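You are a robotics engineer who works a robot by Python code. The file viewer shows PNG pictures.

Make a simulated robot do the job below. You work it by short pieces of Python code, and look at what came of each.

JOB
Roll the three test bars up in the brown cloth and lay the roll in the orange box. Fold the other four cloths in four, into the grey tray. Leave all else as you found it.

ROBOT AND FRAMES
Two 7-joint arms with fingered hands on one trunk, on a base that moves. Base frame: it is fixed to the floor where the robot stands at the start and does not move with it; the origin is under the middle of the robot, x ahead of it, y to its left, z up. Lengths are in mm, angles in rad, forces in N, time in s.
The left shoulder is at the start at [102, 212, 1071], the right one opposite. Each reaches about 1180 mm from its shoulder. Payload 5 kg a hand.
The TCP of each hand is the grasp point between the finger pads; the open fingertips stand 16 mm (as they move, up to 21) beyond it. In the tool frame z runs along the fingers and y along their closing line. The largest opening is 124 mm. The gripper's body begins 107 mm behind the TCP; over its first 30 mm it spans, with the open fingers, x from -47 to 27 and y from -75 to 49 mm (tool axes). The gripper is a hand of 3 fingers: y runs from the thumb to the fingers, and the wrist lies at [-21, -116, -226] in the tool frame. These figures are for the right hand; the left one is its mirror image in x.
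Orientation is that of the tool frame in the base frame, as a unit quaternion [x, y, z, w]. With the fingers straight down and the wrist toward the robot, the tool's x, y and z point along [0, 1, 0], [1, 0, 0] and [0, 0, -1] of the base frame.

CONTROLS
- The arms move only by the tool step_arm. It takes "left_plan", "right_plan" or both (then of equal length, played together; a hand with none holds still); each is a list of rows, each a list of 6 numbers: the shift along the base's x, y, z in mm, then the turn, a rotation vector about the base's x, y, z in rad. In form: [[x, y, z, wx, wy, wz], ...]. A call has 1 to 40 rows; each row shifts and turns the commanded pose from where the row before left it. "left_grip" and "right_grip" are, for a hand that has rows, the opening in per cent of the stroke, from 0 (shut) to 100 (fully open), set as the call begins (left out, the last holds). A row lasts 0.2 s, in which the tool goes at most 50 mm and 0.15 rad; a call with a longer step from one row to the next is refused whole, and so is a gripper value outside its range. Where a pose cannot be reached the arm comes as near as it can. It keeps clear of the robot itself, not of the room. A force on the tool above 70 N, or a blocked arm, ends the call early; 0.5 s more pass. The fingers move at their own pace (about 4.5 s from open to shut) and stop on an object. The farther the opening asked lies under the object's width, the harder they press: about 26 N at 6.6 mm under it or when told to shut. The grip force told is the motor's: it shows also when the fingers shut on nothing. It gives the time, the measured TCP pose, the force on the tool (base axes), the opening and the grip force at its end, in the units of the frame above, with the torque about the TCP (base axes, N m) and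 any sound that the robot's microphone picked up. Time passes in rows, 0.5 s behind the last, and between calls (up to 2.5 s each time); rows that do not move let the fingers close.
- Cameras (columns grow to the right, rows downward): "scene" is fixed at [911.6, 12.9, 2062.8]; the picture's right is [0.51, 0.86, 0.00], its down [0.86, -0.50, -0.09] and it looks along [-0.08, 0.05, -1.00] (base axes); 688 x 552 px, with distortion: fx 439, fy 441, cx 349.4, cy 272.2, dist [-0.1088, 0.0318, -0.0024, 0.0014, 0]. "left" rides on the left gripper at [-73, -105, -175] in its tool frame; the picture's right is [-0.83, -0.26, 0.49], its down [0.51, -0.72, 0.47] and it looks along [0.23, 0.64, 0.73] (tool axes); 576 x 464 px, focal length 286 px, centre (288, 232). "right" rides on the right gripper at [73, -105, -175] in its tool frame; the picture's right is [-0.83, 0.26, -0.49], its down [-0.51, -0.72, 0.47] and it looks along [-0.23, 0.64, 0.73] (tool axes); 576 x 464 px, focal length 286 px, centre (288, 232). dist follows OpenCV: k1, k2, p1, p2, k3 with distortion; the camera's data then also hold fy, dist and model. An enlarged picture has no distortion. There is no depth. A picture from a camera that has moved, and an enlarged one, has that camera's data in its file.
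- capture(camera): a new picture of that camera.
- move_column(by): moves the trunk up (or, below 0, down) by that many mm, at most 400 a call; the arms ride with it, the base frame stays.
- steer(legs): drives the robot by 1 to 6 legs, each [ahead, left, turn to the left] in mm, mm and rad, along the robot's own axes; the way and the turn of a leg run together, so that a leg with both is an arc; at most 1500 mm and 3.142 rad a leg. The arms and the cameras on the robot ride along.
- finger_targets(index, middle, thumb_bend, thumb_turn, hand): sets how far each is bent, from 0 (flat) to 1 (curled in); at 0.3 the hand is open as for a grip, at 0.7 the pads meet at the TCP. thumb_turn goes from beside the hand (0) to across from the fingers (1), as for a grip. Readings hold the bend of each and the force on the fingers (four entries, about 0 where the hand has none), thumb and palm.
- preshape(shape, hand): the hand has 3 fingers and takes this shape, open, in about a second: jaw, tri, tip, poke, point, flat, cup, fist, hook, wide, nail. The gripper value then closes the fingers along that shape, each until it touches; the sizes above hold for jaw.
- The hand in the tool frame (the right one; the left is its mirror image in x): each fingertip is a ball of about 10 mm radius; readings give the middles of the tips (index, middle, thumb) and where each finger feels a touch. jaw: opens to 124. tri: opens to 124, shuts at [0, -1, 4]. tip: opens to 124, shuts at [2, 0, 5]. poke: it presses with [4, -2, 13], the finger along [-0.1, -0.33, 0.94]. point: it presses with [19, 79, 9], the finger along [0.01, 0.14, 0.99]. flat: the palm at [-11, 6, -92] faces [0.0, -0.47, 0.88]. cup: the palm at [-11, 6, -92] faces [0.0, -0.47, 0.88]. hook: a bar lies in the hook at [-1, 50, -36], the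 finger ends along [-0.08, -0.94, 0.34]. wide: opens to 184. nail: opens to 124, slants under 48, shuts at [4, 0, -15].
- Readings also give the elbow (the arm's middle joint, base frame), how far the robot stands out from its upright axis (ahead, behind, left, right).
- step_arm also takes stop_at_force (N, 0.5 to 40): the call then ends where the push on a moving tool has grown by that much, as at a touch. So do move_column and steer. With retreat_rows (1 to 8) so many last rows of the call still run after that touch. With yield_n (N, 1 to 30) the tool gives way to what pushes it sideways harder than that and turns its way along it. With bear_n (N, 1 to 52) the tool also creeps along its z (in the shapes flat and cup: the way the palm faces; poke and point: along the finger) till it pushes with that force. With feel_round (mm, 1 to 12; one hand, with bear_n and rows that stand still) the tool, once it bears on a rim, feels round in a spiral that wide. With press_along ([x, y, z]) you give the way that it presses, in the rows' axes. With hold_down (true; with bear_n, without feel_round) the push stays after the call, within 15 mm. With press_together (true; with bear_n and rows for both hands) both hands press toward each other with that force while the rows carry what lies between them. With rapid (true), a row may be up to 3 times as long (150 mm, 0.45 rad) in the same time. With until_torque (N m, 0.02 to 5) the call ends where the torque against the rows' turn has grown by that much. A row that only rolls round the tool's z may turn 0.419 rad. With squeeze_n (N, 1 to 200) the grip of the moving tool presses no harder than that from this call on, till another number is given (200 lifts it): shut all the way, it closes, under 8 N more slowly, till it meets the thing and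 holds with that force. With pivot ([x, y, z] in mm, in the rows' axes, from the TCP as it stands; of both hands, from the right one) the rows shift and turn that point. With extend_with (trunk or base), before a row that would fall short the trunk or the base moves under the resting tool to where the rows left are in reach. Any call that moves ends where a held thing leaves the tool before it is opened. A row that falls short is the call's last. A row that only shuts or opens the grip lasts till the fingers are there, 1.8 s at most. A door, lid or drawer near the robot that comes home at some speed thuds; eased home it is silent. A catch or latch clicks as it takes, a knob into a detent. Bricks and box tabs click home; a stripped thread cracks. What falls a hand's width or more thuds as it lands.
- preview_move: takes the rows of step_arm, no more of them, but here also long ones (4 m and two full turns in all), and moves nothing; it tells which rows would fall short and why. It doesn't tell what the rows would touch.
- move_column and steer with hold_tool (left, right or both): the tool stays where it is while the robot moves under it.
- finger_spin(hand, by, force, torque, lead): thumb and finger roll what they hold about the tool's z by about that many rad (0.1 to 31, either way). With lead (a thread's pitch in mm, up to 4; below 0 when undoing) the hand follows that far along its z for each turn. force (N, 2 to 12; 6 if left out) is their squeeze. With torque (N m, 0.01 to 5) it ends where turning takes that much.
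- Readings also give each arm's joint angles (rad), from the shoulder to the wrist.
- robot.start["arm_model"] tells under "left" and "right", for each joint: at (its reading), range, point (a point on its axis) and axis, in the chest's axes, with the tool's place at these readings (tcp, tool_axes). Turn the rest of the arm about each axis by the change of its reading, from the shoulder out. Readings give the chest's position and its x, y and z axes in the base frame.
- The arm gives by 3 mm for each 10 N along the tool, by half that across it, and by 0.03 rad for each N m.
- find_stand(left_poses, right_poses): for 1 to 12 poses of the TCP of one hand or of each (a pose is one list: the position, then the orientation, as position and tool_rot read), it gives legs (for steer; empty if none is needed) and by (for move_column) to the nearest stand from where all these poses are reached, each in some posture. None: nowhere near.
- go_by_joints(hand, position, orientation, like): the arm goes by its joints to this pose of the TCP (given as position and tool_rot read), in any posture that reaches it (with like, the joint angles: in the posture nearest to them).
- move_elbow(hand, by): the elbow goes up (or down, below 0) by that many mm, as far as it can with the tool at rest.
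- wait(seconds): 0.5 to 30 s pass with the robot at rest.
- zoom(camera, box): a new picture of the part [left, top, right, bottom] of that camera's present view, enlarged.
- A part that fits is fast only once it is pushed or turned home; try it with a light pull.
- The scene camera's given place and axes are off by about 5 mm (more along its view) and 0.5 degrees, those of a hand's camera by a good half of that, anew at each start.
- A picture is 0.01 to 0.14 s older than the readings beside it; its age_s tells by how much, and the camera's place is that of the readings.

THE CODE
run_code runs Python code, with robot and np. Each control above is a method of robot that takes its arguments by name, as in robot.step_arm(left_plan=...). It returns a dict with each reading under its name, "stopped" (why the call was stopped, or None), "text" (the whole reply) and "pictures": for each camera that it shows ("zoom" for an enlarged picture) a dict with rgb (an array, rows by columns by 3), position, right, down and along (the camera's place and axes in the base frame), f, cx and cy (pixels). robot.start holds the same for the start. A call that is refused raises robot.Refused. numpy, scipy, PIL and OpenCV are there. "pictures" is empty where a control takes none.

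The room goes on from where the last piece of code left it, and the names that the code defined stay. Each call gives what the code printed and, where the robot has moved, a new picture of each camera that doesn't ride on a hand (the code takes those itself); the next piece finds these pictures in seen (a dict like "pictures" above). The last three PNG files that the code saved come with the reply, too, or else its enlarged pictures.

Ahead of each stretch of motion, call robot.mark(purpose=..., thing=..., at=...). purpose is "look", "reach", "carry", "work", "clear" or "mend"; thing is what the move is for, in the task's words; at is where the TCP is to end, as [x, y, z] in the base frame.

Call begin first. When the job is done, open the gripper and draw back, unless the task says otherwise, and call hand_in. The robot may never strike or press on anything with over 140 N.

Request:
begin()

```text
The code runs in /workdir/runs/start0.
time: 0.0
left_position: [654.3, 469.2, 984.9]
left_tool_rot: [0.707, 0.707, -0.003, 0.001]
left_ft_force: [0.0, 0.0, 0.0]
left_torque: [0.0, 0.0, 0.0]
left_finger_gap: 123.9
left_grip_force: 0.0
left_shape: jaw
left_bend: [0.3, 0.3, 0.3, 0.97]
left_finger forces: [0.0, 0.0, 0.0, 0.1, 0.0, 0.0]
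left_fingertips: [[-8.8, 71.4, 3.8], [16.4, 71.7, 5.2], [-0.5, -72.0, 2.1]]
left_joint angles: [1.215, 1.185, -0.01, 2.056, 1.194, -1.672, 0.459]
left_elbow: [230.1, 655.1, 938.9]
right_position: [689.0, -536.0, 1034.5]
right_tool_rot: [0.706, 0.708, -0.002, -0.002]
right_ft_force: [0.0, 0.0, 0.0]
right_torque: [0.0, 0.0, 0.0]
right_finger_gap: 123.7
right_grip_force: 0.1
right_shape: jaw
right_bend: [0.3, 0.3, 0.3, 0.97]
right_finger forces: [0.0, 0.1, 0.0, 0.0, 0.0, 0.1]
right_fingertips: [[8.6, 70.2, 3.7], [-15.5, 72.6, 4.5], [-0.4, -71.7, 2.0]]
right_joint angles: [1.499, 1.299, -0.281, 1.84, 1.302, -1.585, 0.333]
right_elbow: [228.9, -669.9, 1007.0]
trunk travel left (down, up): [-260.0, 304.0]
robot x, y, heading: [-0.7, 0.9, 0.003]
stands out: [780.0, 300.0, 750.0, 760.0]
chest position: [86.4, 0.1, 1083.3]
chest axes: [[0.7997, 0.0, -0.6004], [0.0, 1.0, 0.0], [0.6004, 0.0, 0.7997]]
at 0 s; pictures: scene
```

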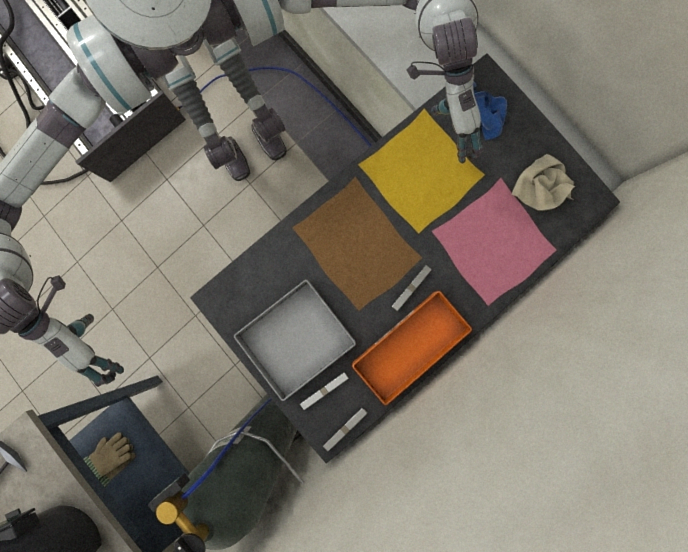

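```python
import json
for k,v in robot.start.items():
    if k in('pictures','text'): continue
    print(k, v)
p=robot.start['pictures']['scene']
print({k:v for k,v in p.items() if k!='rgb'})
from PIL import Image
z1=robot.zoom(camera='scene',box=[170,30,640,480])
z2=robot.zoom(camera='scene',box=[400,50,630,250])
z3=robot.zoom(camera='scene',box=[220,250,490,470])
for i,z in enumerate([z1,z2,z3]):
    q=z['pictures']['zoom']
    print({k:v for k,v in q.items() if k!='rgb'}, q['rgb'].shape)
    Image.fromarray(q['rgb']).save(f'z{i}.png')
```

```text
stopped None
time 0.0
left_position [654.3, 469.2, 984.9]
left_tool_rot [0.707, 0.707, -0.003, 0.001]
left_ft_force [0.0, 0.0, 0.0]
left_torque [0.0, 0.0, 0.0]
left_finger_gap 123.9
left_grip_force 0.0
left_shape jaw
left_bend [0.3, 0.3, 0.3, 0.97]
left_finger forces [0.0, 0.0, 0.0, 0.1, 0.0, 0.0]
left_fingertips [[-8.8, 71.4, 3.8], [16.4, 71.7, 5.2], [-0.5, -72.0, 2.1]]
left_joint angles [1.215, 1.185, -0.01, 2.056, 1.194, -1.672, 0.459]
left_elbow [230.1, 655.1, 938.9]
right_position [689.0, -536.0, 1034.5]
right_tool_rot [0.706, 0.708, -0.002, -0.002]
right_ft_force [0.0, 0.0, 0.0]
right_torque [0.0, 0.0, 0.0]
right_finger_gap 123.7
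right_grip_force 0.1
right_shape jaw
right_bend [0.3, 0.3, 0.3, 0.97]
right_finger forces [0.0, 0.1, 0.0, 0.0, 0.0, 0.1]
right_fingertips [[8.6, 70.2, 3.7], [-15.5, 72.6, 4.5], [-0.4, -71.7, 2.0]]
right_joint angles [1.499, 1.299, -0.281, 1.84, 1.302, -1.585, 0.333]
right_elbow [228.9, -669.9, 1007.0]
trunk travel left (down, up) [-260.0, 304.0]
robot x, y, heading [-0.7, 0.9, 0.003]
stands out [780.0, 300.0, 750.0, 760.0]
chest position [86.4, 0.1, 1083.3]
chest axes [[0.7997, 0.0, -0.6004], [0.0, 1.0, 0.0], [0.6004, 0.0, 0.7997]]
arm_model {'left': {'at': [1.21405, 1.18508, -0.01065, 2.05687, 1.19311, -1.67237, 0.45815], 'range': [[-1.15192, 2.96706], [-0.40143, 2.56563], [-2.56563, 2.56563], [0.03491, 2.51327], [-2.86234, 2.86234], [-2.00713, 2.00713], [-3.00197, 3.00197]], 'point': [[20.0, 127.9, 0.0], [20.0, 211.7, 0.0], [70.6, 344.7, -18.9], [201.5, 654.8, -29.3], [240.2, 622.5, 107.5], [285.9, 491.5, 373.8], [338.7, 491.3, 358.3]], 'axis': [[0.0, -1.0, 0.0], [0.3492, 0.0, 0.937], [-0.3525, -0.9266, 0.1314], [0.8645, -0.3761, -0.3335], [-0.1522, 0.4363, -0.8868], [-0.1265, -0.8985, -0.4204], [-0.9597, 0.0036, 0.281]], 'slides': [False, False, False, False, False, False, False], 'tcp': [513.4, 469.1, 262.2], 'tool_axes': [[0.0024, 1.0, -0.0046], [0.802, 0.0008, 0.5974], [0.5974, -0.0052, -0.802]]}, 'right': {'at': [1.49941, 1.2994, -0.2817, 1.83993, 1.30132, -1.58476, 0.33318], 'range': [[-1.15192, 2.96706], [-0.40143, 2.56563], [-2.56563, 2.56563], [0.03491, 2.51327], [-2.86234, 2.86234], [-2.00713, 2.00713], [-3.00197, 3.00197]], 'point': [[20.0, -128.0, 0.0], [20.0, -211.7, 0.0], [58.4, -350.0, -2.8], [160.0, -669.9, 24.6], [208.1, -656.2, 161.5], [284.0, -557.8, 434.8], [336.8, -557.7, 419.3]], 'axis': [[0.0, -1.0, 0.0], [-0.0714, 0.0, -0.9974], [0.2674, -0.9634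, -0.0191], [-0.9032, -0.2575, 0.3434], [0.2526, 0.328, 0.9103], [0.094, -0.9447, 0.3143], [0.9594, 0.0016, -0.2822]], 'slides': [False, False, False, False, False, False, False], 'tcp': [511.4, -536.1, 322.9], 'tool_axes': [[-0.0018, 1.0, -0.0006], [0.8027, 0.0018, 0.5964], [0.5964, 0.0006, -0.8027]]}}
{'position': array([ 911.6,   12.9, 2062.8]), 'right': array([0.5054, 0.8629, 0.    ]), 'down': array([ 0.8591, -0.5032, -0.0936]), 'along': array([-0.0808,  0.0473, -0.9956]), 'f': 439.0, 'cx': 349.4, 'cy': 272.2, 'fy': 441.0, 'dist': array([-0.1088,  0.0318, -0.0024,  0.0014,  0.    ]), 'model': 'radial', 'age_s': 0.033}
{'position': array([ 911.6,   12.9, 2062.8]), 'right': array([0.5054, 0.8629, 0.    ]), 'down': array([ 0.8591, -0.5032, -0.0936]), 'along': array([-0.0808,  0.0473, -0.9956]), 'f': 502.5, 'cx': 274.2, 'cy': 293.7, 'age_s': 0.033} (548, 688, 3)
{'position': array([ 911.6,   12.9, 2062.8]), 'right': array([0.5054, 0.8629, 0.    ]), 'down': array([ 0.8591, -0.5032, -0.0936]), 'along': array([-0.0808,  0.0473, -0.9956]), 'f': 1133.9, 'cx': -105.9, 'cy': 604.9, 'age_s': 0.033} (548, 688, 3)
{'position': array([ 911.6,   12.9, 2062.8]), 'right': array([0.5054, 0.8629, 0.    ]), 'down': array([ 0.8591, -0.5032, -0.0936]), 'along': array([-0.0808,  0.0473, -0.9956]), 'f': 1062.5, 'cx': 330.5, 'cy': 53.7, 'age_s': 0.033} (548, 688, 3)
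at 0 s; pictures: z0.png, z1.png, z2.png
```

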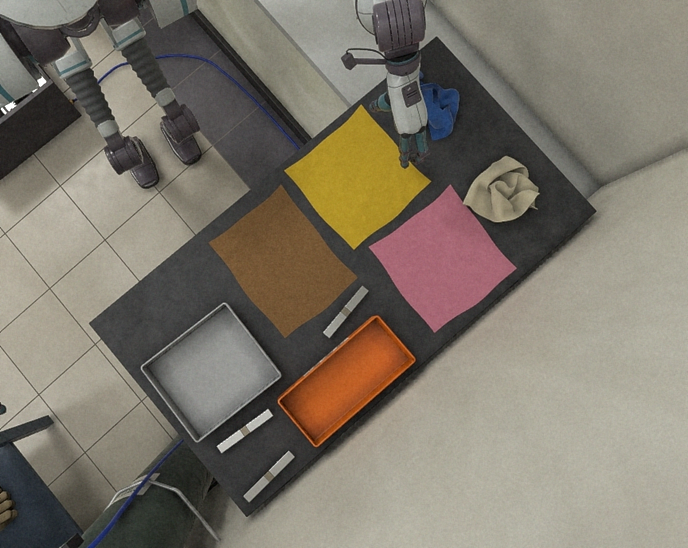

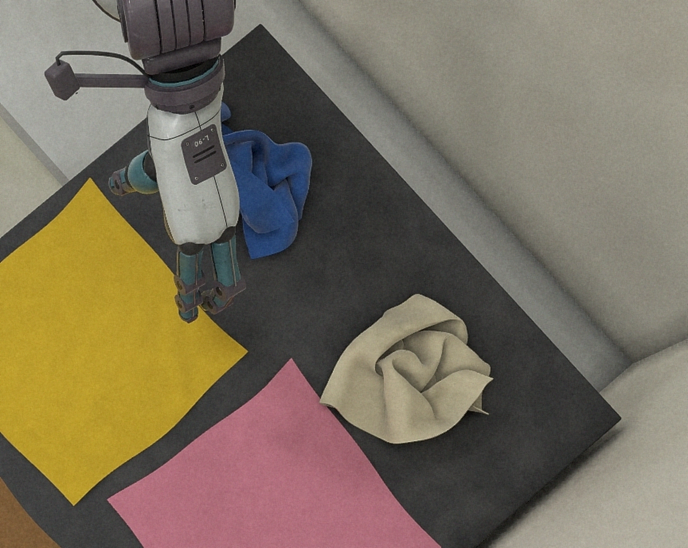

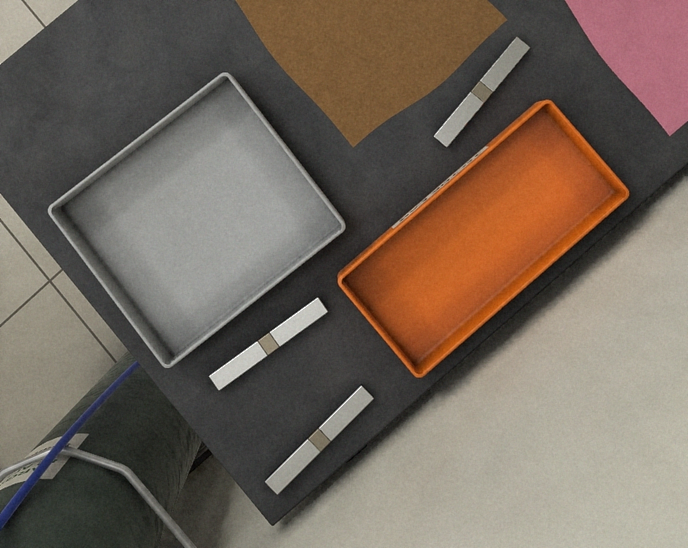

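```python
import cv2
from scipy.spatial.transform import Rotation as Rot
def cap(c,name=None):
    r=robot.capture(camera=c); q=r['pictures'][c]
    Image.fromarray(q['rgb']).save((name or c)+'.png'); return q
def zoom(c,box,name='zoom'):
    r=robot.zoom(camera=c,box=[int(b) for b in box]); q=r['pictures']['zoom']
    if name: Image.fromarray(q['rgb']).save(name+'.png')
    return q
def ray(q,u,v):
    if 'dist' in q and q.get('dist') is not None:
        K=np.array([[q['f'],0,q['cx']],[0,q.get('fy',q['f']),q['cy']],[0,0,1.]])
        x,y=cv2.undistortPointsIter(np.array([[[u,v]]],float),K,np.array(q['dist'],float),None,None,(3,50,1e-9))[0,0]
    else:
        x=(u-q['cx'])/q['f']; y=(v-q['cy'])/q.get('fy',q['f'])
    d=np.array(q['right'])*x+np.array(q['down'])*y+np.array(q['along'])
    return np.array(q['position'],float),d/np.linalg.norm(d)
def onz(q,u,v,z):
    o,d=ray(q,u,v); return o+d*(z-o[2])/d[2]
def proj(q,P):
    P=np.atleast_2d(np.array(P,float))-np.array(q['position'])
    x=P@np.array(q['right']);y=P@np.array(q['down']);z=P@np.array(q['along'])
    x=x/z;y=y/z
    if 'dist' in q and q.get('dist') is not None:
        k1,k2,p1,p2,k3=q['dist']; r2=x*x+y*y
        s=1+k1*r2+k2*r2**2+k3*r2**3
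        x,y=x*s+2*p1*x*y+p2*(r2+2*x*x), y*s+p1*(r2+2*y*y)+2*p2*x*y
    return np.stack([q['f']*x+q['cx'],q.get('fy',q['f'])*y+q['cy']],-1)
def tri(obs):
    A=np.zeros((3,3));b=np.zeros(3);R=[]
    for q,u,v in obs:
        o,d=ray(q,u,v);M=np.eye(3)-np.outer(d,d);A+=M;b+=M@o;R.append((M,o))
    P=np.linalg.solve(A,b)
    return P,[round(float(np.linalg.norm(M@(P-o))),1) for M,o in R]
np.set_printoptions(precision=3,suppress=True,linewidth=160)
L0=cap('left');R0=cap('right');S0=cap('scene')
for q in (L0,R0): print({k:v for k,v in q.items() if k!='rgb'})
```

```text
{'position': array([ 550.2,  397.2, 1160.2]), 'right': array([-0.263, -0.833, -0.487]), 'down': array([-0.724,  0.504, -0.471]), 'along': array([ 0.638,  0.229, -0.735]), 'f': 286.2, 'cx': 288.0, 'cy': 232.0, 'age_s': 0.03}
{'position': array([ 584.9, -462.4, 1210.6]), 'right': array([ 0.266, -0.83 ,  0.49 ]), 'down': array([-0.723, -0.508, -0.468]), 'along': array([ 0.638, -0.23 , -0.735]), 'f': 286.2, 'cx': 288.0, 'cy': 232.0, 'age_s': 0.025}
at 0 s; pictures: left.png, right.png, scene.png
```

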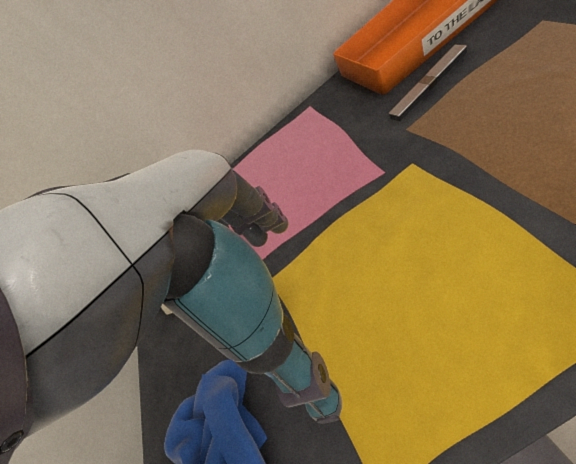

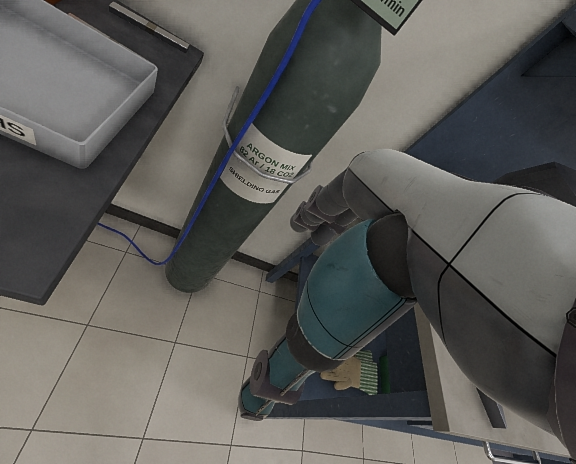

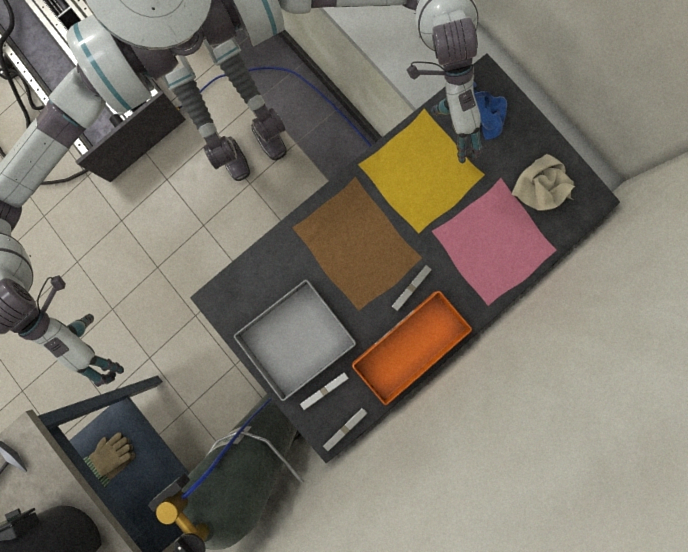

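```python
for a,b in [((413,164),(419,234)),((385,173),(432,232)),((310,107),(490,305)),((406,131),(422,260)),((543,21),(361,310))]:
    print(tri([(L0,*a),(S0,*b)]))
for a,b in [((203,53),(327,463)),((45,302),(191,297))]:
    print(tri([(R0,*a),(S0,*b)]))
def ortho(q,z,x0,x1,y0,y1,s=1.0,grid=50,name=None):
    # picture: up = +x, left = +y
    H=int((x1-x0)*s);W=int((y1-y0)*s)
    xs=x1-(np.arange(H)+.5)/s; ys=y1-(np.arange(W)+.5)/s
    X,Y=np.meshgrid(xs,ys,indexing='ij')
    P=np.stack([X.ravel(),Y.ravel(),np.full(X.size,z)],1)
    uv=proj(q,P).reshape(H,W,2).astype(np.float32)
    im=cv2.remap(q['rgb'],uv[...,0],uv[...,1],cv2.INTER_CUBIC)
    behind=((P-np.array(q['position']))@np.array(q['along'])<=0).reshape(H,W); im[behind]=0
    raw=im.copy()
    if grid:
        ov=im.copy()
        for x in range(int(np.ceil(x0/grid))*grid,int(x1)+1,grid):
            r=int((x1-x)*s);cv2.line(ov,(0,r),(W,r),(255,255,255),1)
        for y in range(int(np.ceil(y0/grid))*grid,int(y1)+1,grid):
            c=int((y1-y)*s);cv2.line(ov,(c,0),(c,H),(255,255,255),1)
        im=cv2.addWeighted(im,0.8,ov,0.2,0)
        for x in range(int(np.ceil(x0/grid))*grid,int(x1)+1,grid):
            r=int((x1-x)*s);cv2.putText(im,str(x),(2,r-2),0,0.38,(0,255,255),1)
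        for y in range(int(np.ceil(y0/grid))*grid,int(y1)+1,grid):
            c=int((y1-y)*s);cv2.putText(im,str(y),(c+1,10),0,0.38,(0,255,255),1)
    if name: Image.fromarray(im).save(name+'.png')
    return raw
```

```text
(array([819.029, 297.381, 836.164]), [1.3, 1.3])
(array([832.533, 332.559, 834.922]), [1.0, 1.0])
(array([1092.538,  366.091,  831.793]), [1.2, 1.2])
(array([886.984, 269.06 , 828.555]), [2.6, 2.6])
(array([920.081,  46.616, 835.441]), [1.1, 1.1])
(array([1235.303, -248.323,  833.084]), [0.9, 0.9])
(array([ 650.245, -355.567,  835.82 ]), [5.3, 5.3])
at 0 s; pictures: none, as the robot has not moved
```

```python
ZT=833
def topview(x0,x1,y0,y1,s=1.0,name='top',z=None,grid=50,tile=None):
    z=ZT if z is None else z
    tile=tile or 330
    H=int((x1-x0)*s);W=int((y1-y0)*s)
    out=np.zeros((H,W,3),np.uint8)
    nx=int(np.ceil((x1-x0)/tile));ny=int(np.ceil((y1-y0)/tile))
    for i in range(nx):
        for j in range(ny):
            r0=H*i//nx;r1=H*(i+1)//nx;c0=W*j//ny;c1=W*(j+1)//ny
            xs=x1-(np.arange(r0,r1)+.5)/s; ys=y1-(np.arange(c0,c1)+.5)/s
            uv=proj(S0,[[a,b,z] for a in (xs[0],xs[-1]) for b in (ys[0],ys[-1])])
            box=[max(0,uv[:,0].min()-3),max(0,uv[:,1].min()-3),min(688,uv[:,0].max()+4),min(552,uv[:,1].max()+4)]
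            q=zoom('scene',box,None)
            X,Y=np.meshgrid(xs,ys,indexing='ij')
            m=proj(q,np.stack([X.ravel(),Y.ravel(),np.full(X.size,z)],1)).reshape(len(xs),len(ys),2).astype(np.float32)
            out[r0:r1,c0:c1]=cv2.remap(cv2.GaussianBlur(q['rgb'],(0,0),0.6),m[...,0],m[...,1],cv2.INTER_LINEAR)
    im=out.copy()
    if grid:
        ov=im.copy()
        for x in range(int(np.ceil(x0/grid))*grid,int(x1)+1,grid):
            r=int((x1-x)*s);cv2.line(ov,(0,r),(W,r),(255,255,255),1)
        for y in range(int(np.ceil(y0/grid))*grid,int(y1)+1,grid):
            c=int((y1-y)*s);cv2.line(ov,(c,0),(c,H),(255,255,255),1)
        im=cv2.addWeighted(im,0.85,ov,0.15,0)
        for x in range(int(np.ceil(x0/grid))*grid,int(x1)+1,grid):
            r=int((x1-x)*s);cv2.putText(im,str(x),(2,r-2),0,0.38,(0,255,255),1)
        for y in range(int(np.ceil(y0/grid))*grid,int(y1)+1,grid):
            c=int((y1-y)*s);cv2.putText(im,str(y),(c+1,10),0,0.38,(0,255,255),1)
    if name: Image.fromarray(im).save(name+'.png')
    return dict(rgb=out,x1=x1,y1=y1,s=s,x0=x0,y0=y0)
T0=topview(400,1300,-420,850,1.0)
```

```text
at 0 s; pictures: top.png
```

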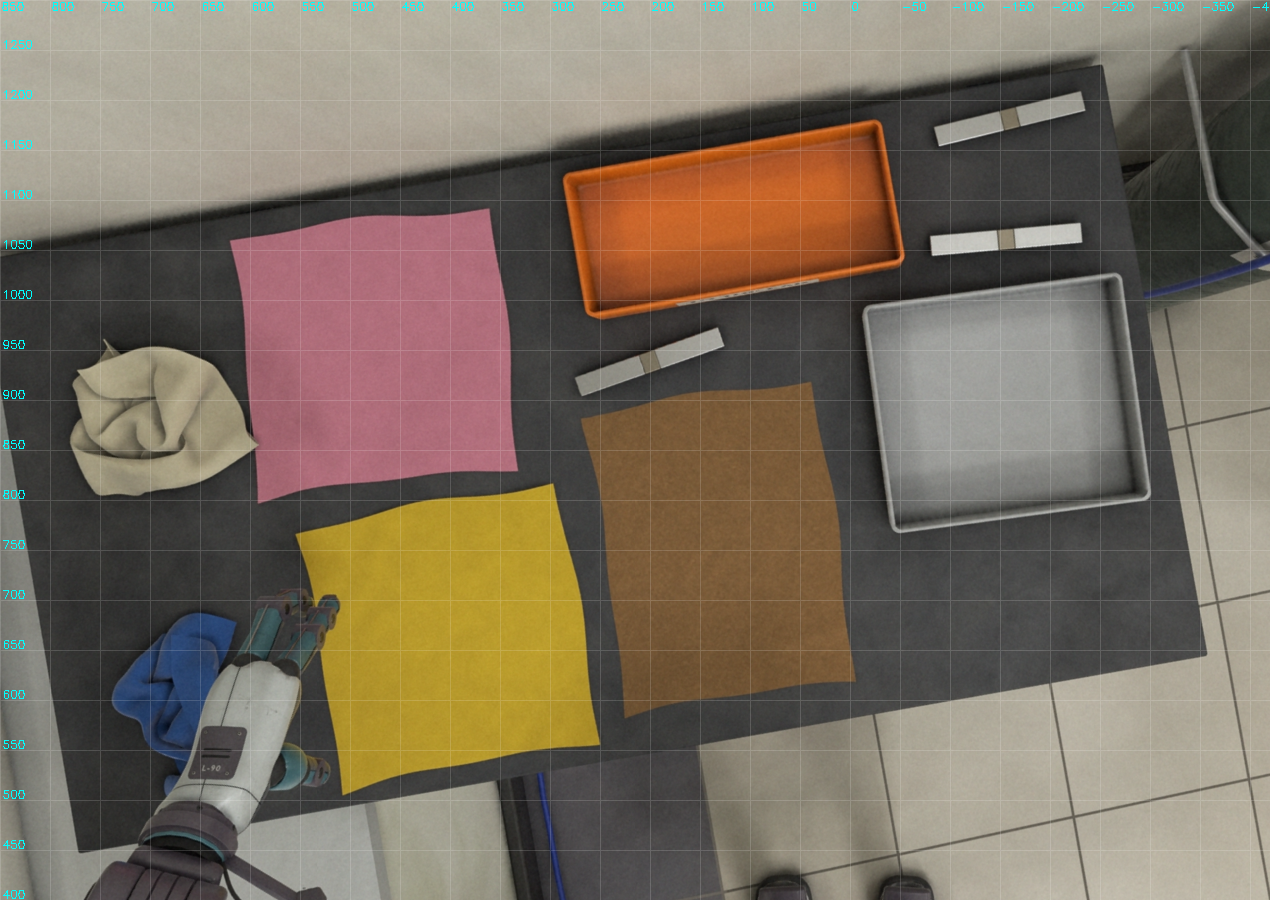

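```python
ZL=zoom('left',[325,0,505,140],'a')
ZR=zoom('right',[0,0,220,180],'b')
ZS=zoom('scene',[290,360,390,460],'c')
```

```text
at 0 s; pictures: a.png, b.png, c.png
```

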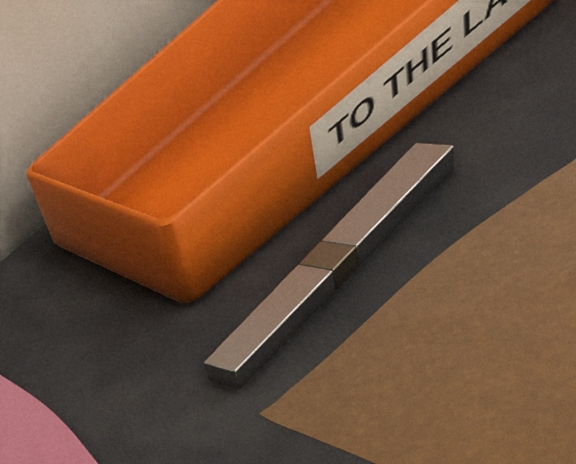

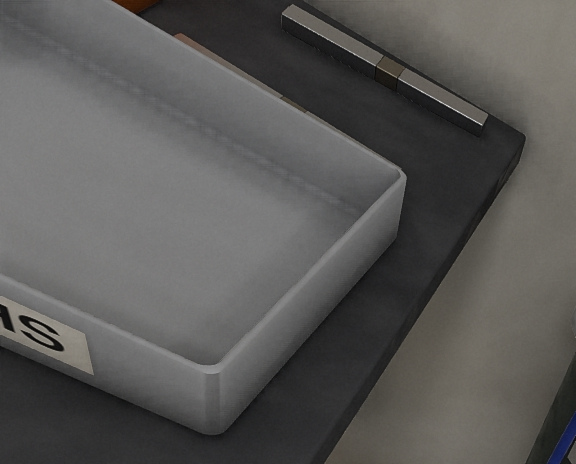

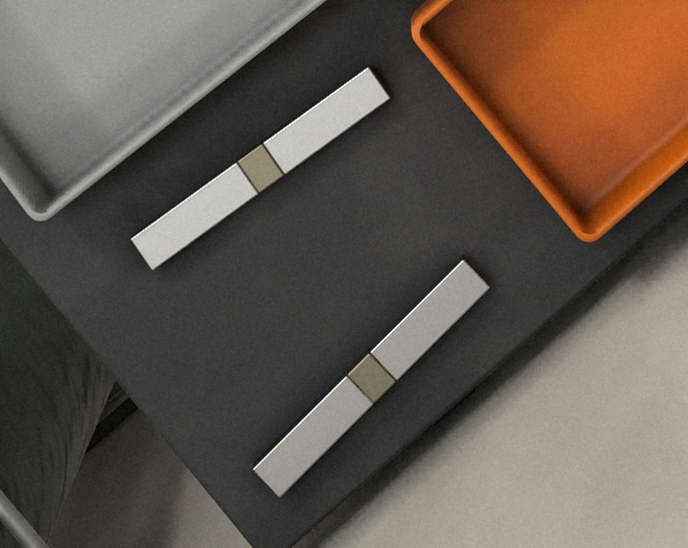

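```python
def height(q,top,bot,z=833):
    B=onz(q,*bot,z);o,d=ray(q,*top)
    t=((B-o)[:2]@d[:2])/(d[:2]@d[:2]);return (o+t*d),B
print('bar',height(ZL,(236,373),(237,389)))
print('bar',height(ZL,(205,363),(208,379)))
print('box',height(ZL,(170,223),(187,303)))
print('tray',height(ZR,(212,368),(212,434)))
print('bar3',height(ZR,(484,124),(481,136)))
for zz in (843,):
    for nm,pts in dict(b2=[(131,238),(153,269),(390,97),(369,67)],b3=[(253,468),(279,497),(490,287),(464,259)]).items():
        P=np.array([onz(ZS,*p,zz) for p in pts]);print(nm,P,P.mean(0),np.linalg.norm(P-np.roll(P,1,0),axis=1))
        d=(P[2]+P[3]-P[0]-P[1]);print(np.arctan2(-d[0],d[1]))
P=np.array([onz(ZL,*p,843) for p in [(205,363),(236,373),(453,146),(416,143)]]);print(P,P.mean(0))
ZS1=zoom('scene',[375,250,450,320],'a')
ZW=zoom('scene',[300,0,688,260],'b')
ZB=zoom('scene',[0,0,340,260],'c')
```

```text
bar (array([909.305, 268.528, 842.315]), array([909.762, 269.804, 833.   ]))
bar (array([927.141, 274.936, 842.803]), array([927.368, 275.633, 833.   ]))
box (array([986.942, 252.782, 879.379]), array([987.823, 255.445, 833.   ]))
tray (array([ 819.131, -279.458,  882.543]), array([ 818.187, -278.251,  833.   ]))
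bar3 (array([1196.262, -227.942,  843.621]), array([1196.255, -227.923,  833.   ]))
b2 [[1056.795 -229.943  843.   ]
 [1076.009 -227.908  843.   ]
 [1062.658  -79.028  843.   ]
 [1043.998  -80.703  843.   ]] [1059.865 -154.396  843.   ] [149.788  19.321 149.478  18.735]
0.08748595469474234
b3 [[1187.619 -233.091  843.   ]
 [1206.679 -228.82   843.   ]
 [1171.253  -83.122  843.   ]
 [1152.427  -87.517  843.   ]] [1179.495 -158.138  843.   ] [149.768  19.533 149.943  19.333]
0.23785716977518745
[[926.908 275.012 843.   ]
 [908.531 268.806 843.   ]
 [959.962 128.916 843.   ]
 [977.993 135.182 843.   ]] [943.348 201.979 843.   ]
at 0 s; pictures: a.png, b.png, c.png
```

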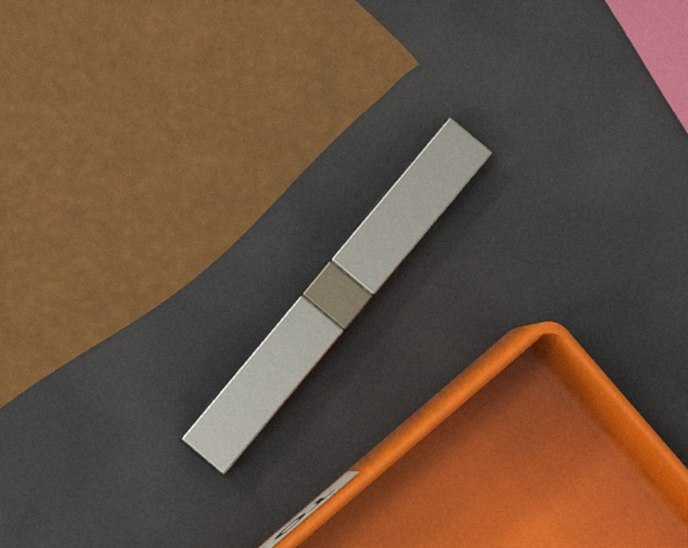

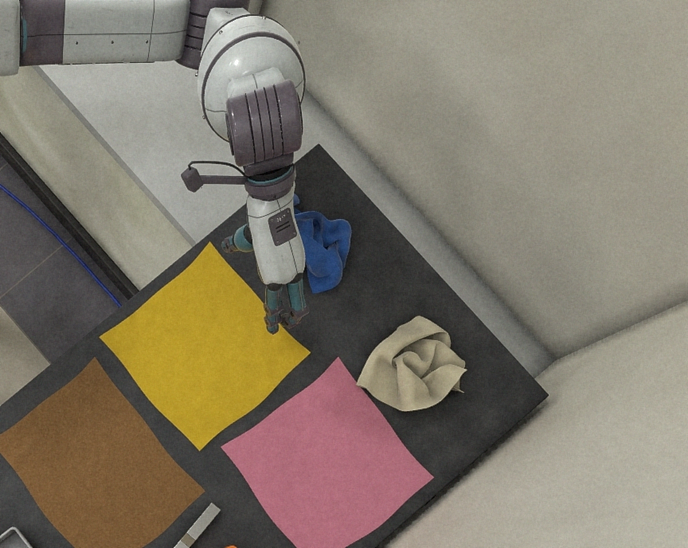

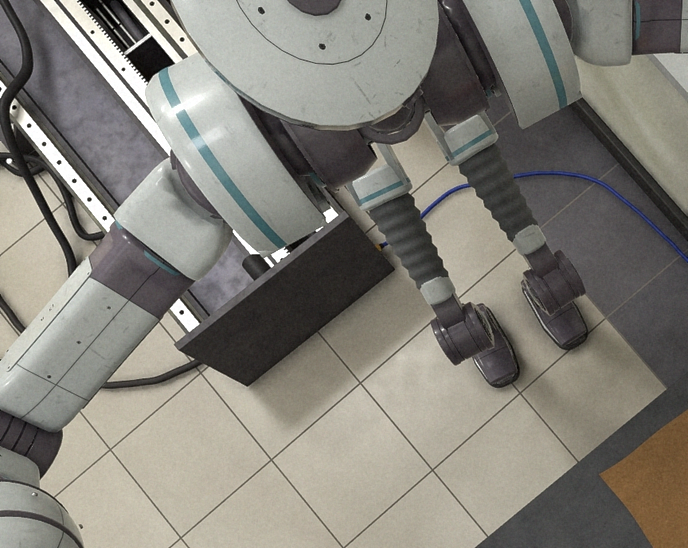

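```python
TH=0.1735
U=np.array([np.cos(TH),np.sin(TH),0]);V=np.array([-np.sin(TH),np.cos(TH),0]);Z=np.array([0,0,1.])
def uv(P): P=np.array(P,float);return np.stack([P@U,P@V,P@Z],-1)
def W(u,v,z): return U*u+V*v+Z*z
print('table',[uv(onz(S0,*p,833)) for p in [(327,463),(191,297),(487,55),(620,201)]])
ZK=zoom('right',[80,150,330,330],'a')
ZC=zoom('scene',[560,130,688,240],'b')
ZD=zoom('scene',[250,380,400,520],'c')
```

```text
table [array([1174.245, -458.775,  833.   ]), array([ 574.561, -459.433,  833.   ]), array([578.465, 677.885, 833.   ]), array([1171.552,  679.491,  833.   ])]
at 0 s; pictures: a.png, b.png, c.png
```

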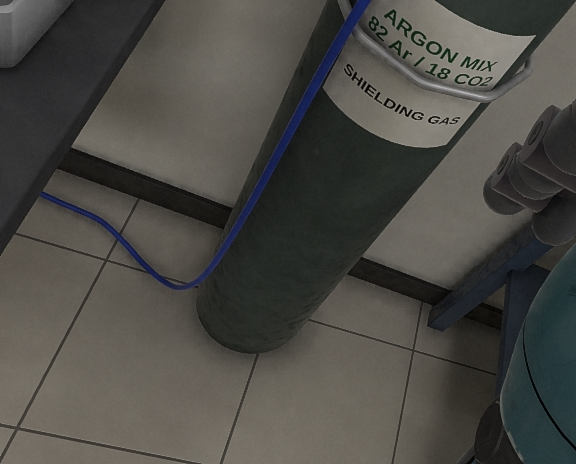

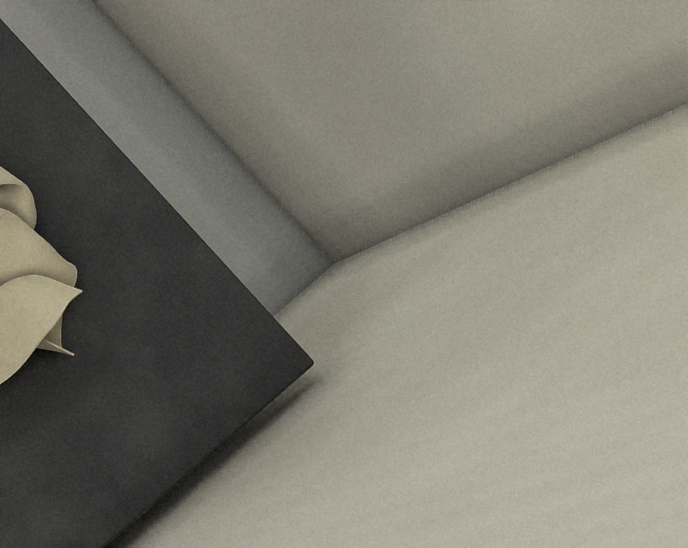

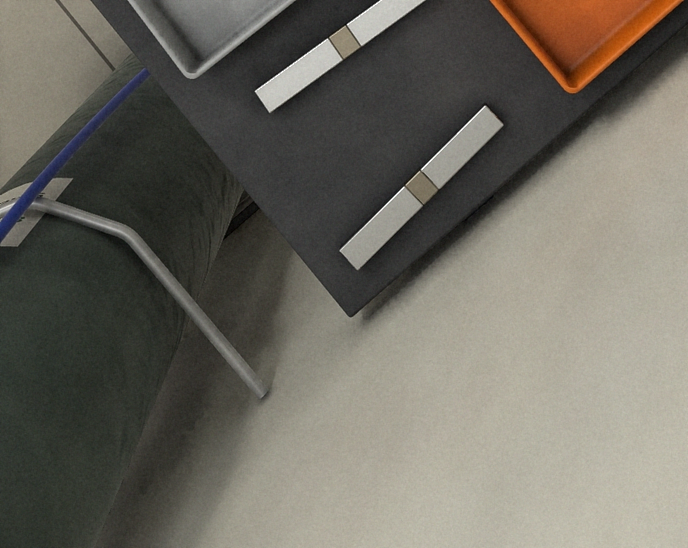

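```python
for p in [(58,169),(222,230),(350,277),(430,306)]: print('skirt foot',uv(onz(ZK,*p,0)))
print('scene skirt',uv(onz(ZD,224,241,0)),uv(onz(ZD,256,214,0)))
# vertical corner
def line2(q,p):
    o,d=ray(q,*p);return uv(o),uv(d)
for p in [(333,264),(686,104)]:
    o,d=line2(ZC,p)
    for uw in (1180,1200,1220): print(p,uw,o+d*(uw-o[0])/d[0])
o,d=line2(ZD,(264,396))
for uw in (1180,1200,1220): print('strap',o+d*(uw-o[0])/d[0])
print('bars',uv([943.3,202,843]),uv([1059.9,-154.4,843]),uv([1179.5,-158.1,843]))
P=np.array([onz(ZS1,*p,843) for p in [(182,438),(224,473),(492,153),(450,118)]]);print(P,P.mean(0),uv(P.mean(0)));d=(P[2]+P[3]-P[0]-P[1]);print(np.arctan2(-d[0],d[1]))
AM=robot.start['arm_model']
def fk(hand,q,chest_p,chest_ax,pts=False):
    m=AM[hand];R=np.eye(3);t=np.zeros(3);J=[]
    for i in range(7):
        a=R@np.array(m['axis'][i]);p=R@np.array(m['point'][i])+t;J.append((p,a))
        Ri=Rot.from_rotvec(a/np.linalg.norm(a)*(q[i]-m['at'][i])).as_matrix()
        R=Ri@R;t=Ri@(t-p)+p
    C=np.array(chest_ax).T
    P=C@(R@np.array(m['tcp'])+t)+np.array(chest_p);Rt=C@R@np.array(m['tool_axes']).T
    J=[(C@p+np.array(chest_p),C@a) for p,a in J]
    return P,Rt,J
s=robot.start
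for h in('left','right'):
    P,Rt,J=fk(h,s[h+'_joint angles'],s['chest position'],s['chest axes']);print(P,Rt,[j[0] for j in J])
```

```text
skirt foot [1171.593 -270.327    0.   ]
skirt foot [1170.737 -568.351    0.   ]
skirt foot [1171.316 -837.768    0.   ]
skirt foot [ 1172.595 -1026.188     0.   ]
scene skirt [1186.713 -737.172    0.   ] [1187.392 -686.05     0.   ]
(333, 264) 1180 [1180.     888.892  609.621]
(333, 264) 1200 [1200.     962.754  505.77 ]
(333, 264) 1220 [1220.    1036.617  401.919]
(686, 104) 1180 [1180.     876.237  933.902]
(686, 104) 1200 [1200.     949.196  853.226]
(686, 104) 1220 [1220.    1022.154  772.55 ]
strap [1180.    -553.09   810.511]
strap [1200.    -582.278  721.017]
strap [1220.    -611.466  631.523]
bars [964.009  36.125 843.   ] [1017.333 -335.053  843.   ] [1134.499 -359.344  843.   ]
[[953.932 125.209 843.   ]
 [972.075 131.706 843.   ]
 [922.735 273.026 843.   ]
 [904.385 266.608 843.   ]] [938.282 199.137 843.   ] [958.572  34.171 843.   ]
0.3364744982201056
[654.612 469.31  985.503] [[-0.002  1.    -0.003]
 [ 1.     0.002 -0.007]
 [-0.007 -0.003 -1.   ]] [array([ 102.394,  128.   , 1071.292]), array([ 102.394,  211.8  , 1071.292]), array([ 131.56 ,  344.796, 1025.816]), array([230.081, 654.894, 938.998]), array([ 343.086,  622.744, 1025.32 ]), array([ 539.402,  492.027, 1211.165]), array([ 572.372,  491.774, 1167.107])]
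[ 689.183 -535.72  1034.462] [[-0.003  1.    -0.005]
 [ 1.     0.003  0.001]
 [ 0.001 -0.005 -1.   ]] [array([ 102.394, -127.9  , 1071.292]), array([ 102.394, -211.6  , 1071.292]), array([ 131.453, -349.885, 1045.949]), array([ 229.221, -669.751, 1006.757]), array([ 349.855, -656.053, 1087.396]), array([ 574.57 , -557.663, 1260.483]), array([ 607.48 , -557.508, 1216.381])]
at 0 s; pictures: none, as the robot has not moved
```

```python
for p in [(370,147),(330,100),(285,45)]: print('left skirt',uv(onz(S0,*p,0)))
for p in [(240,172),(275,150),(110,180),(183,122)]: print('feet/thing',uv(onz(S0,*p,0)))
def Rtool(yaw=0,pitch=0,roll=0):
    # table-frame: fingers down, y along U. yaw about Z, pitch>0: fingers point forward (along tool y), roll about tool y
    R0=np.array([[0,1,0],[1,0,0],[0,0,-1.]]).T
    return Rot.from_rotvec([0,0,TH+yaw]).as_matrix()@Rot.from_rotvec([0,-pitch,0]).as_matrix()@Rot.from_rotvec([roll,0,0]).as_matrix()@R0
def pose(u,v,z,yaw=0,pitch=0,roll=0): return list(W(u,v,z))+list(Rot.from_matrix(Rtool(yaw,pitch,roll)).as_quat())
print(Rtool(0,0.3))
print(robot.find_stand(right_poses=[pose(1134,-359,850,0.06,0.3),pose(1017,-335,850,-0.09),pose(690,0,870),pose(630,-90,850,0.5),pose(1085,-60,860)],left_poses=[pose(960,35,850,0.16),pose(690,0,870),pose(630,90,850,-0.5)]))
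print(robot.find_stand(right_poses=[pose(1134,-359,850,0.06,0.3),pose(630,-90,850,0.5),pose(1130,210,850,0.5),pose(900,-300,880)],left_poses=[pose(960,35,850,0.16),pose(630,90,850,-0.5),pose(1130,420,850,-0.3),pose(650,560,860)]))
def tv(u0,u1,v0,v1,s=1.5,name='top',z=None,grid=50,tile=300):
    z=ZT+2 if z is None else z
    H=int((u1-u0)*s);Wd=int((v1-v0)*s);out=np.zeros((H,Wd,3),np.uint8)
    nx=int(np.ceil((u1-u0)/tile));ny=int(np.ceil((v1-v0)/tile))
    for i in range(nx):
        for j in range(ny):
            r0=H*i//nx;r1=H*(i+1)//nx;c0=Wd*j//ny;c1=Wd*(j+1)//ny
            us=u1-(np.arange(r0,r1)+.5)/s; vs=v1-(np.arange(c0,c1)+.5)/s
            px=proj(S0,[W(a,b,z)-OFF for a in (us[0],us[-1]) for b in (vs[0],vs[-1])])
            q=zoom('scene',[max(0,px[:,0].min()-3),max(0,px[:,1].min()-3),min(688,px[:,0].max()+4),min(552,px[:,1].max()+4)],None)
            A,B=np.meshgrid(us,vs,indexing='ij')
            m=proj(q,A.reshape(-1,1)*U+B.reshape(-1,1)*V+z*Z-OFF).reshape(len(us),len(vs),2).astype(np.float32)
            out[r0:r1,c0:c1]=cv2.remap(cv2.GaussianBlur(q['rgb'],(0,0),0.6),m[...,0],m[...,1],cv2.INTER_LINEAR)
    T=dict(rgb=out,u0=u0,u1=u1,v0=v0,v1=v1,s=s)
    if name: show(T,name,grid)
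    return T
def show(T,name,grid=50,marks=()):
    im=T['rgb'].copy();H,Wd=im.shape[:2];u0,u1,v0,v1,s=[T[k] for k in('u0','u1','v0','v1','s')]
    im=(255*(im/255.)**0.8).astype(np.uint8)
    if grid:
        ov=im.copy()
        us=range(int(np.ceil(u0/grid))*grid,int(u1)+1,grid);vs=range(int(np.ceil(v0/grid))*grid,int(v1)+1,grid)
        for x in us: r=int((u1-x)*s);cv2.line(ov,(0,r),(Wd,r),(255,255,255),1)
        for y in vs: c=int((v1-y)*s);cv2.line(ov,(c,0),(c,H),(255,255,255),1)
        im=cv2.addWeighted(im,0.85,ov,0.15,0)
        for x in us: cv2.putText(im,str(x),(2,int((u1-x)*s)-2),0,0.38,(0,255,255),1)
        for y in vs: cv2.putText(im,str(y),(int((v1-y)*s)+1,10),0,0.38,(0,255,255),1)
    for m in marks: cv2.circle(im,(int((v1-m[1])*s),int((u1-m[0])*s)),3,(255,0,0),1)
    Image.fromarray(im).save(name+'.png')
OFF=np.zeros(3)
T0=tv(550,1200,-480,700,1.1)
```

```text
left skirt [350.931 452.674   0.   ]
left skirt [ 36.736 460.288   0.   ]
left skirt [-345.277  478.749    0.   ]
feet/thing [  33.987 -110.881    0.   ]
feet/thing [60.192 89.305  0.   ]
feet/thing [-372.502 -635.997    0.   ]
feet/thing [-361.303 -170.143    0.   ]
[[-0.173  0.941  0.291]
 [ 0.985  0.165  0.051]
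 [ 0.     0.296 -0.955]]
{'stopped': None, 'text': 'legs: [[75.0, 0.0, 0.0], [0.0, 0.0, 0.262]]\nby: -200.0', 'legs': [[75.0, 0.0, 0.0], [0.0, 0.0, 0.262]], 'by': -200.0, 'pictures': {}}
{'stopped': None, 'text': 'legs: [[375.0, 225.0, 0.0]]\nby: 300.0', 'legs': [[375.0, 225.0, 0.0]], 'by': 300.0, 'pictures': {}}
at 0 s; pictures: scene, top.png
```

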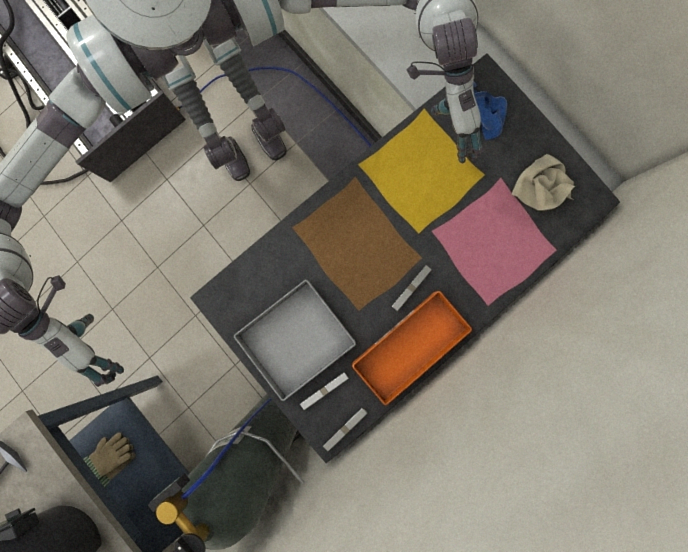

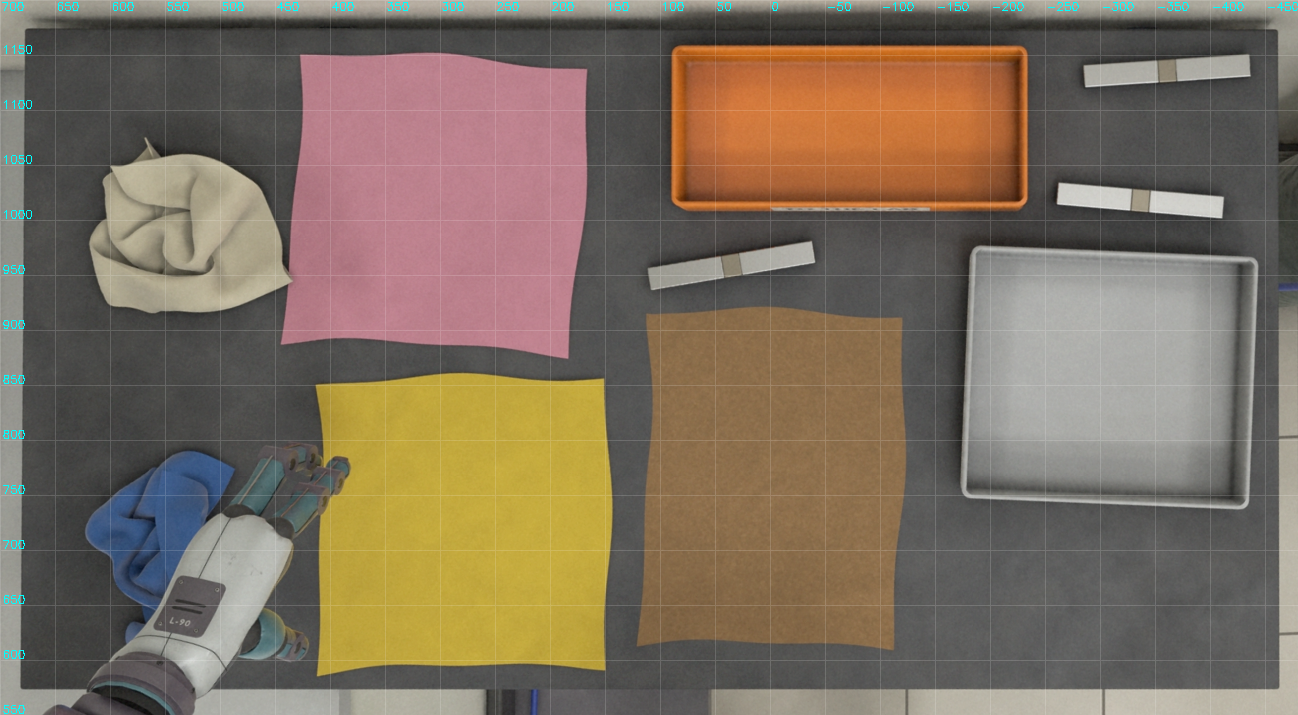

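```python
from scipy.optimize import least_squares
def chest_for(ub,vb,head,bow=0.644,cx=86.4,cz=1083.3):
    Rz=Rot.from_rotvec([0,0,head]).as_matrix();C=Rz@Rot.from_rotvec([0,bow,0]).as_matrix()
    return W(ub,vb,0)+Rz@np.array([cx,0,cz]),C.T
def rodr(a,t):
    K=np.array([[0,-a[2],a[1]],[a[2],0,-a[0]],[-a[1],a[0],0]]);return np.eye(3)+np.sin(t)*K+(1-np.cos(t))*K@K
AMn={h:dict(ax=[np.array(a)/np.linalg.norm(a) for a in AM[h]['axis']],pt=[np.array(p) for p in AM[h]['point']],at=np.array(AM[h]['at']),rg=np.array(AM[h]['range']),tcp=np.array(AM[h]['tcp']),ta=np.array(AM[h]['tool_axes']).T) for h in AM}
def fkc(h,q):
    m=AMn[h];R=np.eye(3);t=np.zeros(3);A=[];Pp=[]
    for i in range(7):
        a=R@m['ax'][i];p=R@m['pt'][i]+t;A.append(a);Pp.append(p)
        Ri=rodr(a,q[i]-m['at'][i]);R=Ri@R;t=Ri@(t-p)+p
    return R@m['tcp']+t,R@m['ta'],np.array(A),np.array(Pp)
def ik(h,P,Rt,ch,q0=None,marg=0.08,it=80):
    cp,ca=ch;C=np.array(ca).T;Pc=C.T@(P-cp);Rc=C.T@Rt;m=AMn[h]
    q=np.array(m['at'] if q0 is None else q0,float);lo=m['rg'][:,0]+marg;hi=m['rg'][:,1]-marg
    for k in range(it):
        p,R,A,Pp=fkc(h,q)
        e=np.r_[(Pc-p)/300,cv2.Rodrigues(Rc@R.T)[0].ravel()]
        if np.linalg.norm(e)<2e-3: break
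        J=np.vstack([np.cross(A,p-Pp).T/300,A.T]);w=np.ones(7)
        for _ in range(2):
            Jw=J*w;dq=w*(Jw.T@np.linalg.solve(Jw@Jw.T+0.003*np.eye(6),e))
            bad=((q<=lo+1e-6)&(dq<0))|((q>=hi-1e-6)&(dq>0))
            if not bad.any():break
            w[bad]=0
        q=np.clip(q+dq*min(1,0.3/max(1e-9,abs(dq).max())),lo,hi)
    return np.linalg.norm(e)<6e-3,q,C@Pp[3]+cp
def reachmap(ch,h,yaw,pitch=0,z=850):
    for u in range(1150,590,-80):
        print(u,''.join('#' if ik(h,W(u,v,z),Rtool(yaw,pitch),ch,it=40)[0] else '.' for v in range(650,-460,-50)))
for st in [(0,0,0),(120,60,TH)]:
    ch=chest_for(*st)
    for h,yaw in (('right',0),('right',0.7),('left',0)):
        print(st,h,yaw);reachmap(ch,h,yaw)
```

```text
(0, 0, 0) right 0
1150 .......................
1070 .............##########
990 ..........#############
910 ........###############
830 .......################
750 .......################
670 .......################
(0, 0, 0) right 0.7
1150 .......................
1070 .......................
990 ..........#############
910 ........###############
830 ......#################
750 ......#################
670 .....##################
(0, 0, 0) left 0
1150 ......#########........
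1070 .##################....
990 #####################..
910 #######################
830 #######################
750 #######################
670 #######################
(120, 60, 0.1735) right 0
1150 .......################
1070 ......#################
990 .....##################
910 ....###################
830 ....###################
750 ....###################
670 ....########........###
(120, 60, 0.1735) right 0.7
1150 ........##############.
1070 .....##################
990 ....###################
910 ...####################
830 ..#####################
750 ..#####################
670 ..###########....######
(120, 60, 0.1735) left 0
1150 #################......
1070 ###################....
990 ####################...
910 #####################..
830 #####################..
750 #####################..
670 #####.......#########..
at 0 s; pictures: none, as the robot has not moved
```

```python
ST={}
def upd(r,quiet=False):
    global LAST
    LAST=r
    for k,v in r.items():
        if k not in('pictures','text'): ST[k]=v
    if not quiet: rep(r)
    return r
def rep(r,hands=('left','right')):
    print('t',r.get('time'),'stopped',r.get('stopped'))
    for h in hands:
        if h+'_position' in r:
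            print(' ',h,'uvz',uv(r[h+'_position']).round(1),'F',uv(r[h+'_ft_force']).round(1),'gap',r[h+'_finger_gap'],'gf',r[h+'_grip_force'],'ff',r.get(h+'_finger forces'),'elb',uv(r[h+'_elbow']).round())
upd(robot.start,True)
robot.mark(purpose='reach',thing='test bars',at=list(W(1134,-359,900)))
r=upd(robot.move_column(by=200,hold_tool='both'));print(r['text'])
```

```text
t 3.6 stopped None
  left uvz [725.  349.3 984. ] F [ 0.   0.2 -0.5] gap 123.9 gf 0.2 ff [0.0, 0.1, 0.0, 0.0, 0.0, 0.1] elb [ 258.  594. 1045.]
  right uvz [ 585.9 -646.8 1033.5] F [-0.  -0.2  0.2] gap 123.7 gf 0.0 ff [0.0, 0.0, 0.0, 0.0, 0.1, 0.0] elb [  36. -693. 1181.]
time: 3.6
left_position: [653.8, 469.2, 984.0]
left_tool_rot: [0.706, 0.708, -0.004, 0.0]
left_ft_force: [0.0, 0.2, -0.5]
left_torque: [-0.05, -0.04, 0.0]
left_finger_gap: 123.9
left_grip_force: 0.2
left_shape: jaw
left_bend: [0.3, 0.3, 0.3, 0.97]
left_finger forces: [0.0, 0.1, 0.0, 0.0, 0.0, 0.1]
left_fingertips: [[-8.8, 71.4, 3.8], [16.4, 71.7, 5.2], [-0.5, -72.0, 2.1]]
left_joint angles: [0.656, 1.063, -0.002, 2.016, 0.946, -1.389, 0.398]
left_elbow: [151.9, 629.8, 1045.0]
right_position: [688.8, -535.9, 1033.5]
right_tool_rot: [0.706, 0.708, -0.001, -0.003]
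right_ft_force: [0.0, -0.2, 0.2]
right_torque: [0.03, 0.02, 0.02]
right_finger_gap: 123.7
right_grip_force: 0.0
right_shape: jaw
right_bend: [0.3, 0.3, 0.3, 0.97]
right_finger forces: [0.0, 0.0, 0.0, 0.0, 0.1, 0.0]
right_fingertips: [[8.6, 70.2, 3.7], [-15.5, 72.6, 4.5], [-0.4, -71.7, 2.0]]
right_joint angles: [0.977, 1.353, -0.405, 1.84, 1.201, -1.161, 0.38]
right_elbow: [155.0, -676.1, 1181.0]
trunk travel left (down, up): [-460.0, 104.0]
robot x, y, heading: [-0.7, 0.9, 0.003]
stands out: [780.0, 260.0, 720.0, 760.0]
chest position: [47.9, -0.1, 1273.0]
chest axes: [[0.9065, 0.0, -0.4221], [0.0, 1.0, 0.0], [0.4221, 0.0, 0.9065]]
at 4 s; pictures: scene
```

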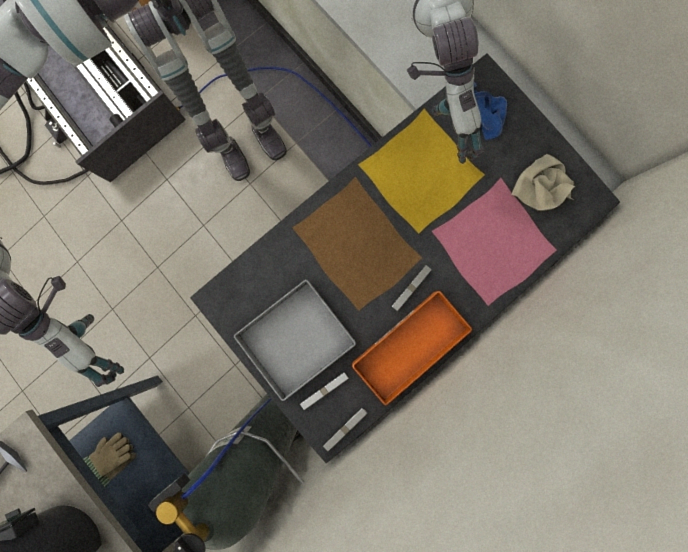

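```python
def reachmap2(ch,cases,z=850):
    print(cases)
    for u in (1150,1080,1000,900,800,700,650,600):
        print('%5d'%u,'   '.join(''.join('#' if ik(h,W(u,v,z),Rtool(yaw,pitch),ch,it=40,q0=ST[h+'_joint angles'])[0] else '.' for v in range(650,-460,-50)) for h,yaw,pitch in cases))
for st in [(170,90,TH),(210,90,TH)]:
    ch=chest_for(*st,bow=0.4358,cx=47.9,cz=1273)
    print(st);reachmap2(ch,[('right',0,0),('right',0.7,0),('right',1.57,0),('right',0,0.5),('right',-0.6,0),('left',0,0)])
```

```text
(170, 90, 0.1735)
[('right', 0, 0), ('right', 0.7, 0), ('right', 1.57, 0), ('right', 0, 0.5), ('right', -0.6, 0), ('left', 0, 0)]
 1150 .......################   .......##############..   .......................   .....##################   .........##############   ################.......
 1080 .....##################   .....##################   ........###########....   ....###################   .......################   ##################.....
 1000 ....###################   ...####################   .....##################   ....###################   ......#################   ###################....
  900 ...####################   ..#####################   ...####################   ...####################   .....##################   ####################...
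  800 ...####################   ..#####################   ..#####################   ...####################   ....###################   ####################...
  700 ...####################   ..#####################   .######################   ...##########.....#####   ....###################   ####################...
  650 ...#########.......####   ..#####################   .######################   ...#########.......####   .....#########......###   #####......#########...
  600 ...########.........###   ..#########.......#####   .######################   ...########.........###   .....########........##   ###.........########...
(210, 90, 0.1735)
[('right', 0, 0), ('right', 0.7, 0), ('right', 1.57, 0), ('right', 0, 0.5), ('right', -0.6, 0), ('left', 0, 0)]
 1150 ......#################   ......#################   ...........#####.......   .....##################   ........###############   #################......
 1080 .....##################   ....###################   ......###############..   ....###################   ......#################   ###################....
 1000 ....###################   ...####################   ....###################   ...####################   .....##################   ####################...
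  900 ...####################   ..#####################   ..#####################   ...####################   .....##################   ####################...
  800 ...####################   ..#####################   .######################   ...####################   ....###################   #####################..
  700 ...##########.....#####   ..#####################   .######################   ...#########.......####   .....##########....####   #####......#########...
  650 ...########.........###   ..#########......######   .######################   ...########.........###   .....########........##   ####........########...
  600 ....######...........##   ..########.........####   .######################   ...########.........###   ......######..........#   ###..........#######...
at 4 s; pictures: none, as the robot has not moved
```

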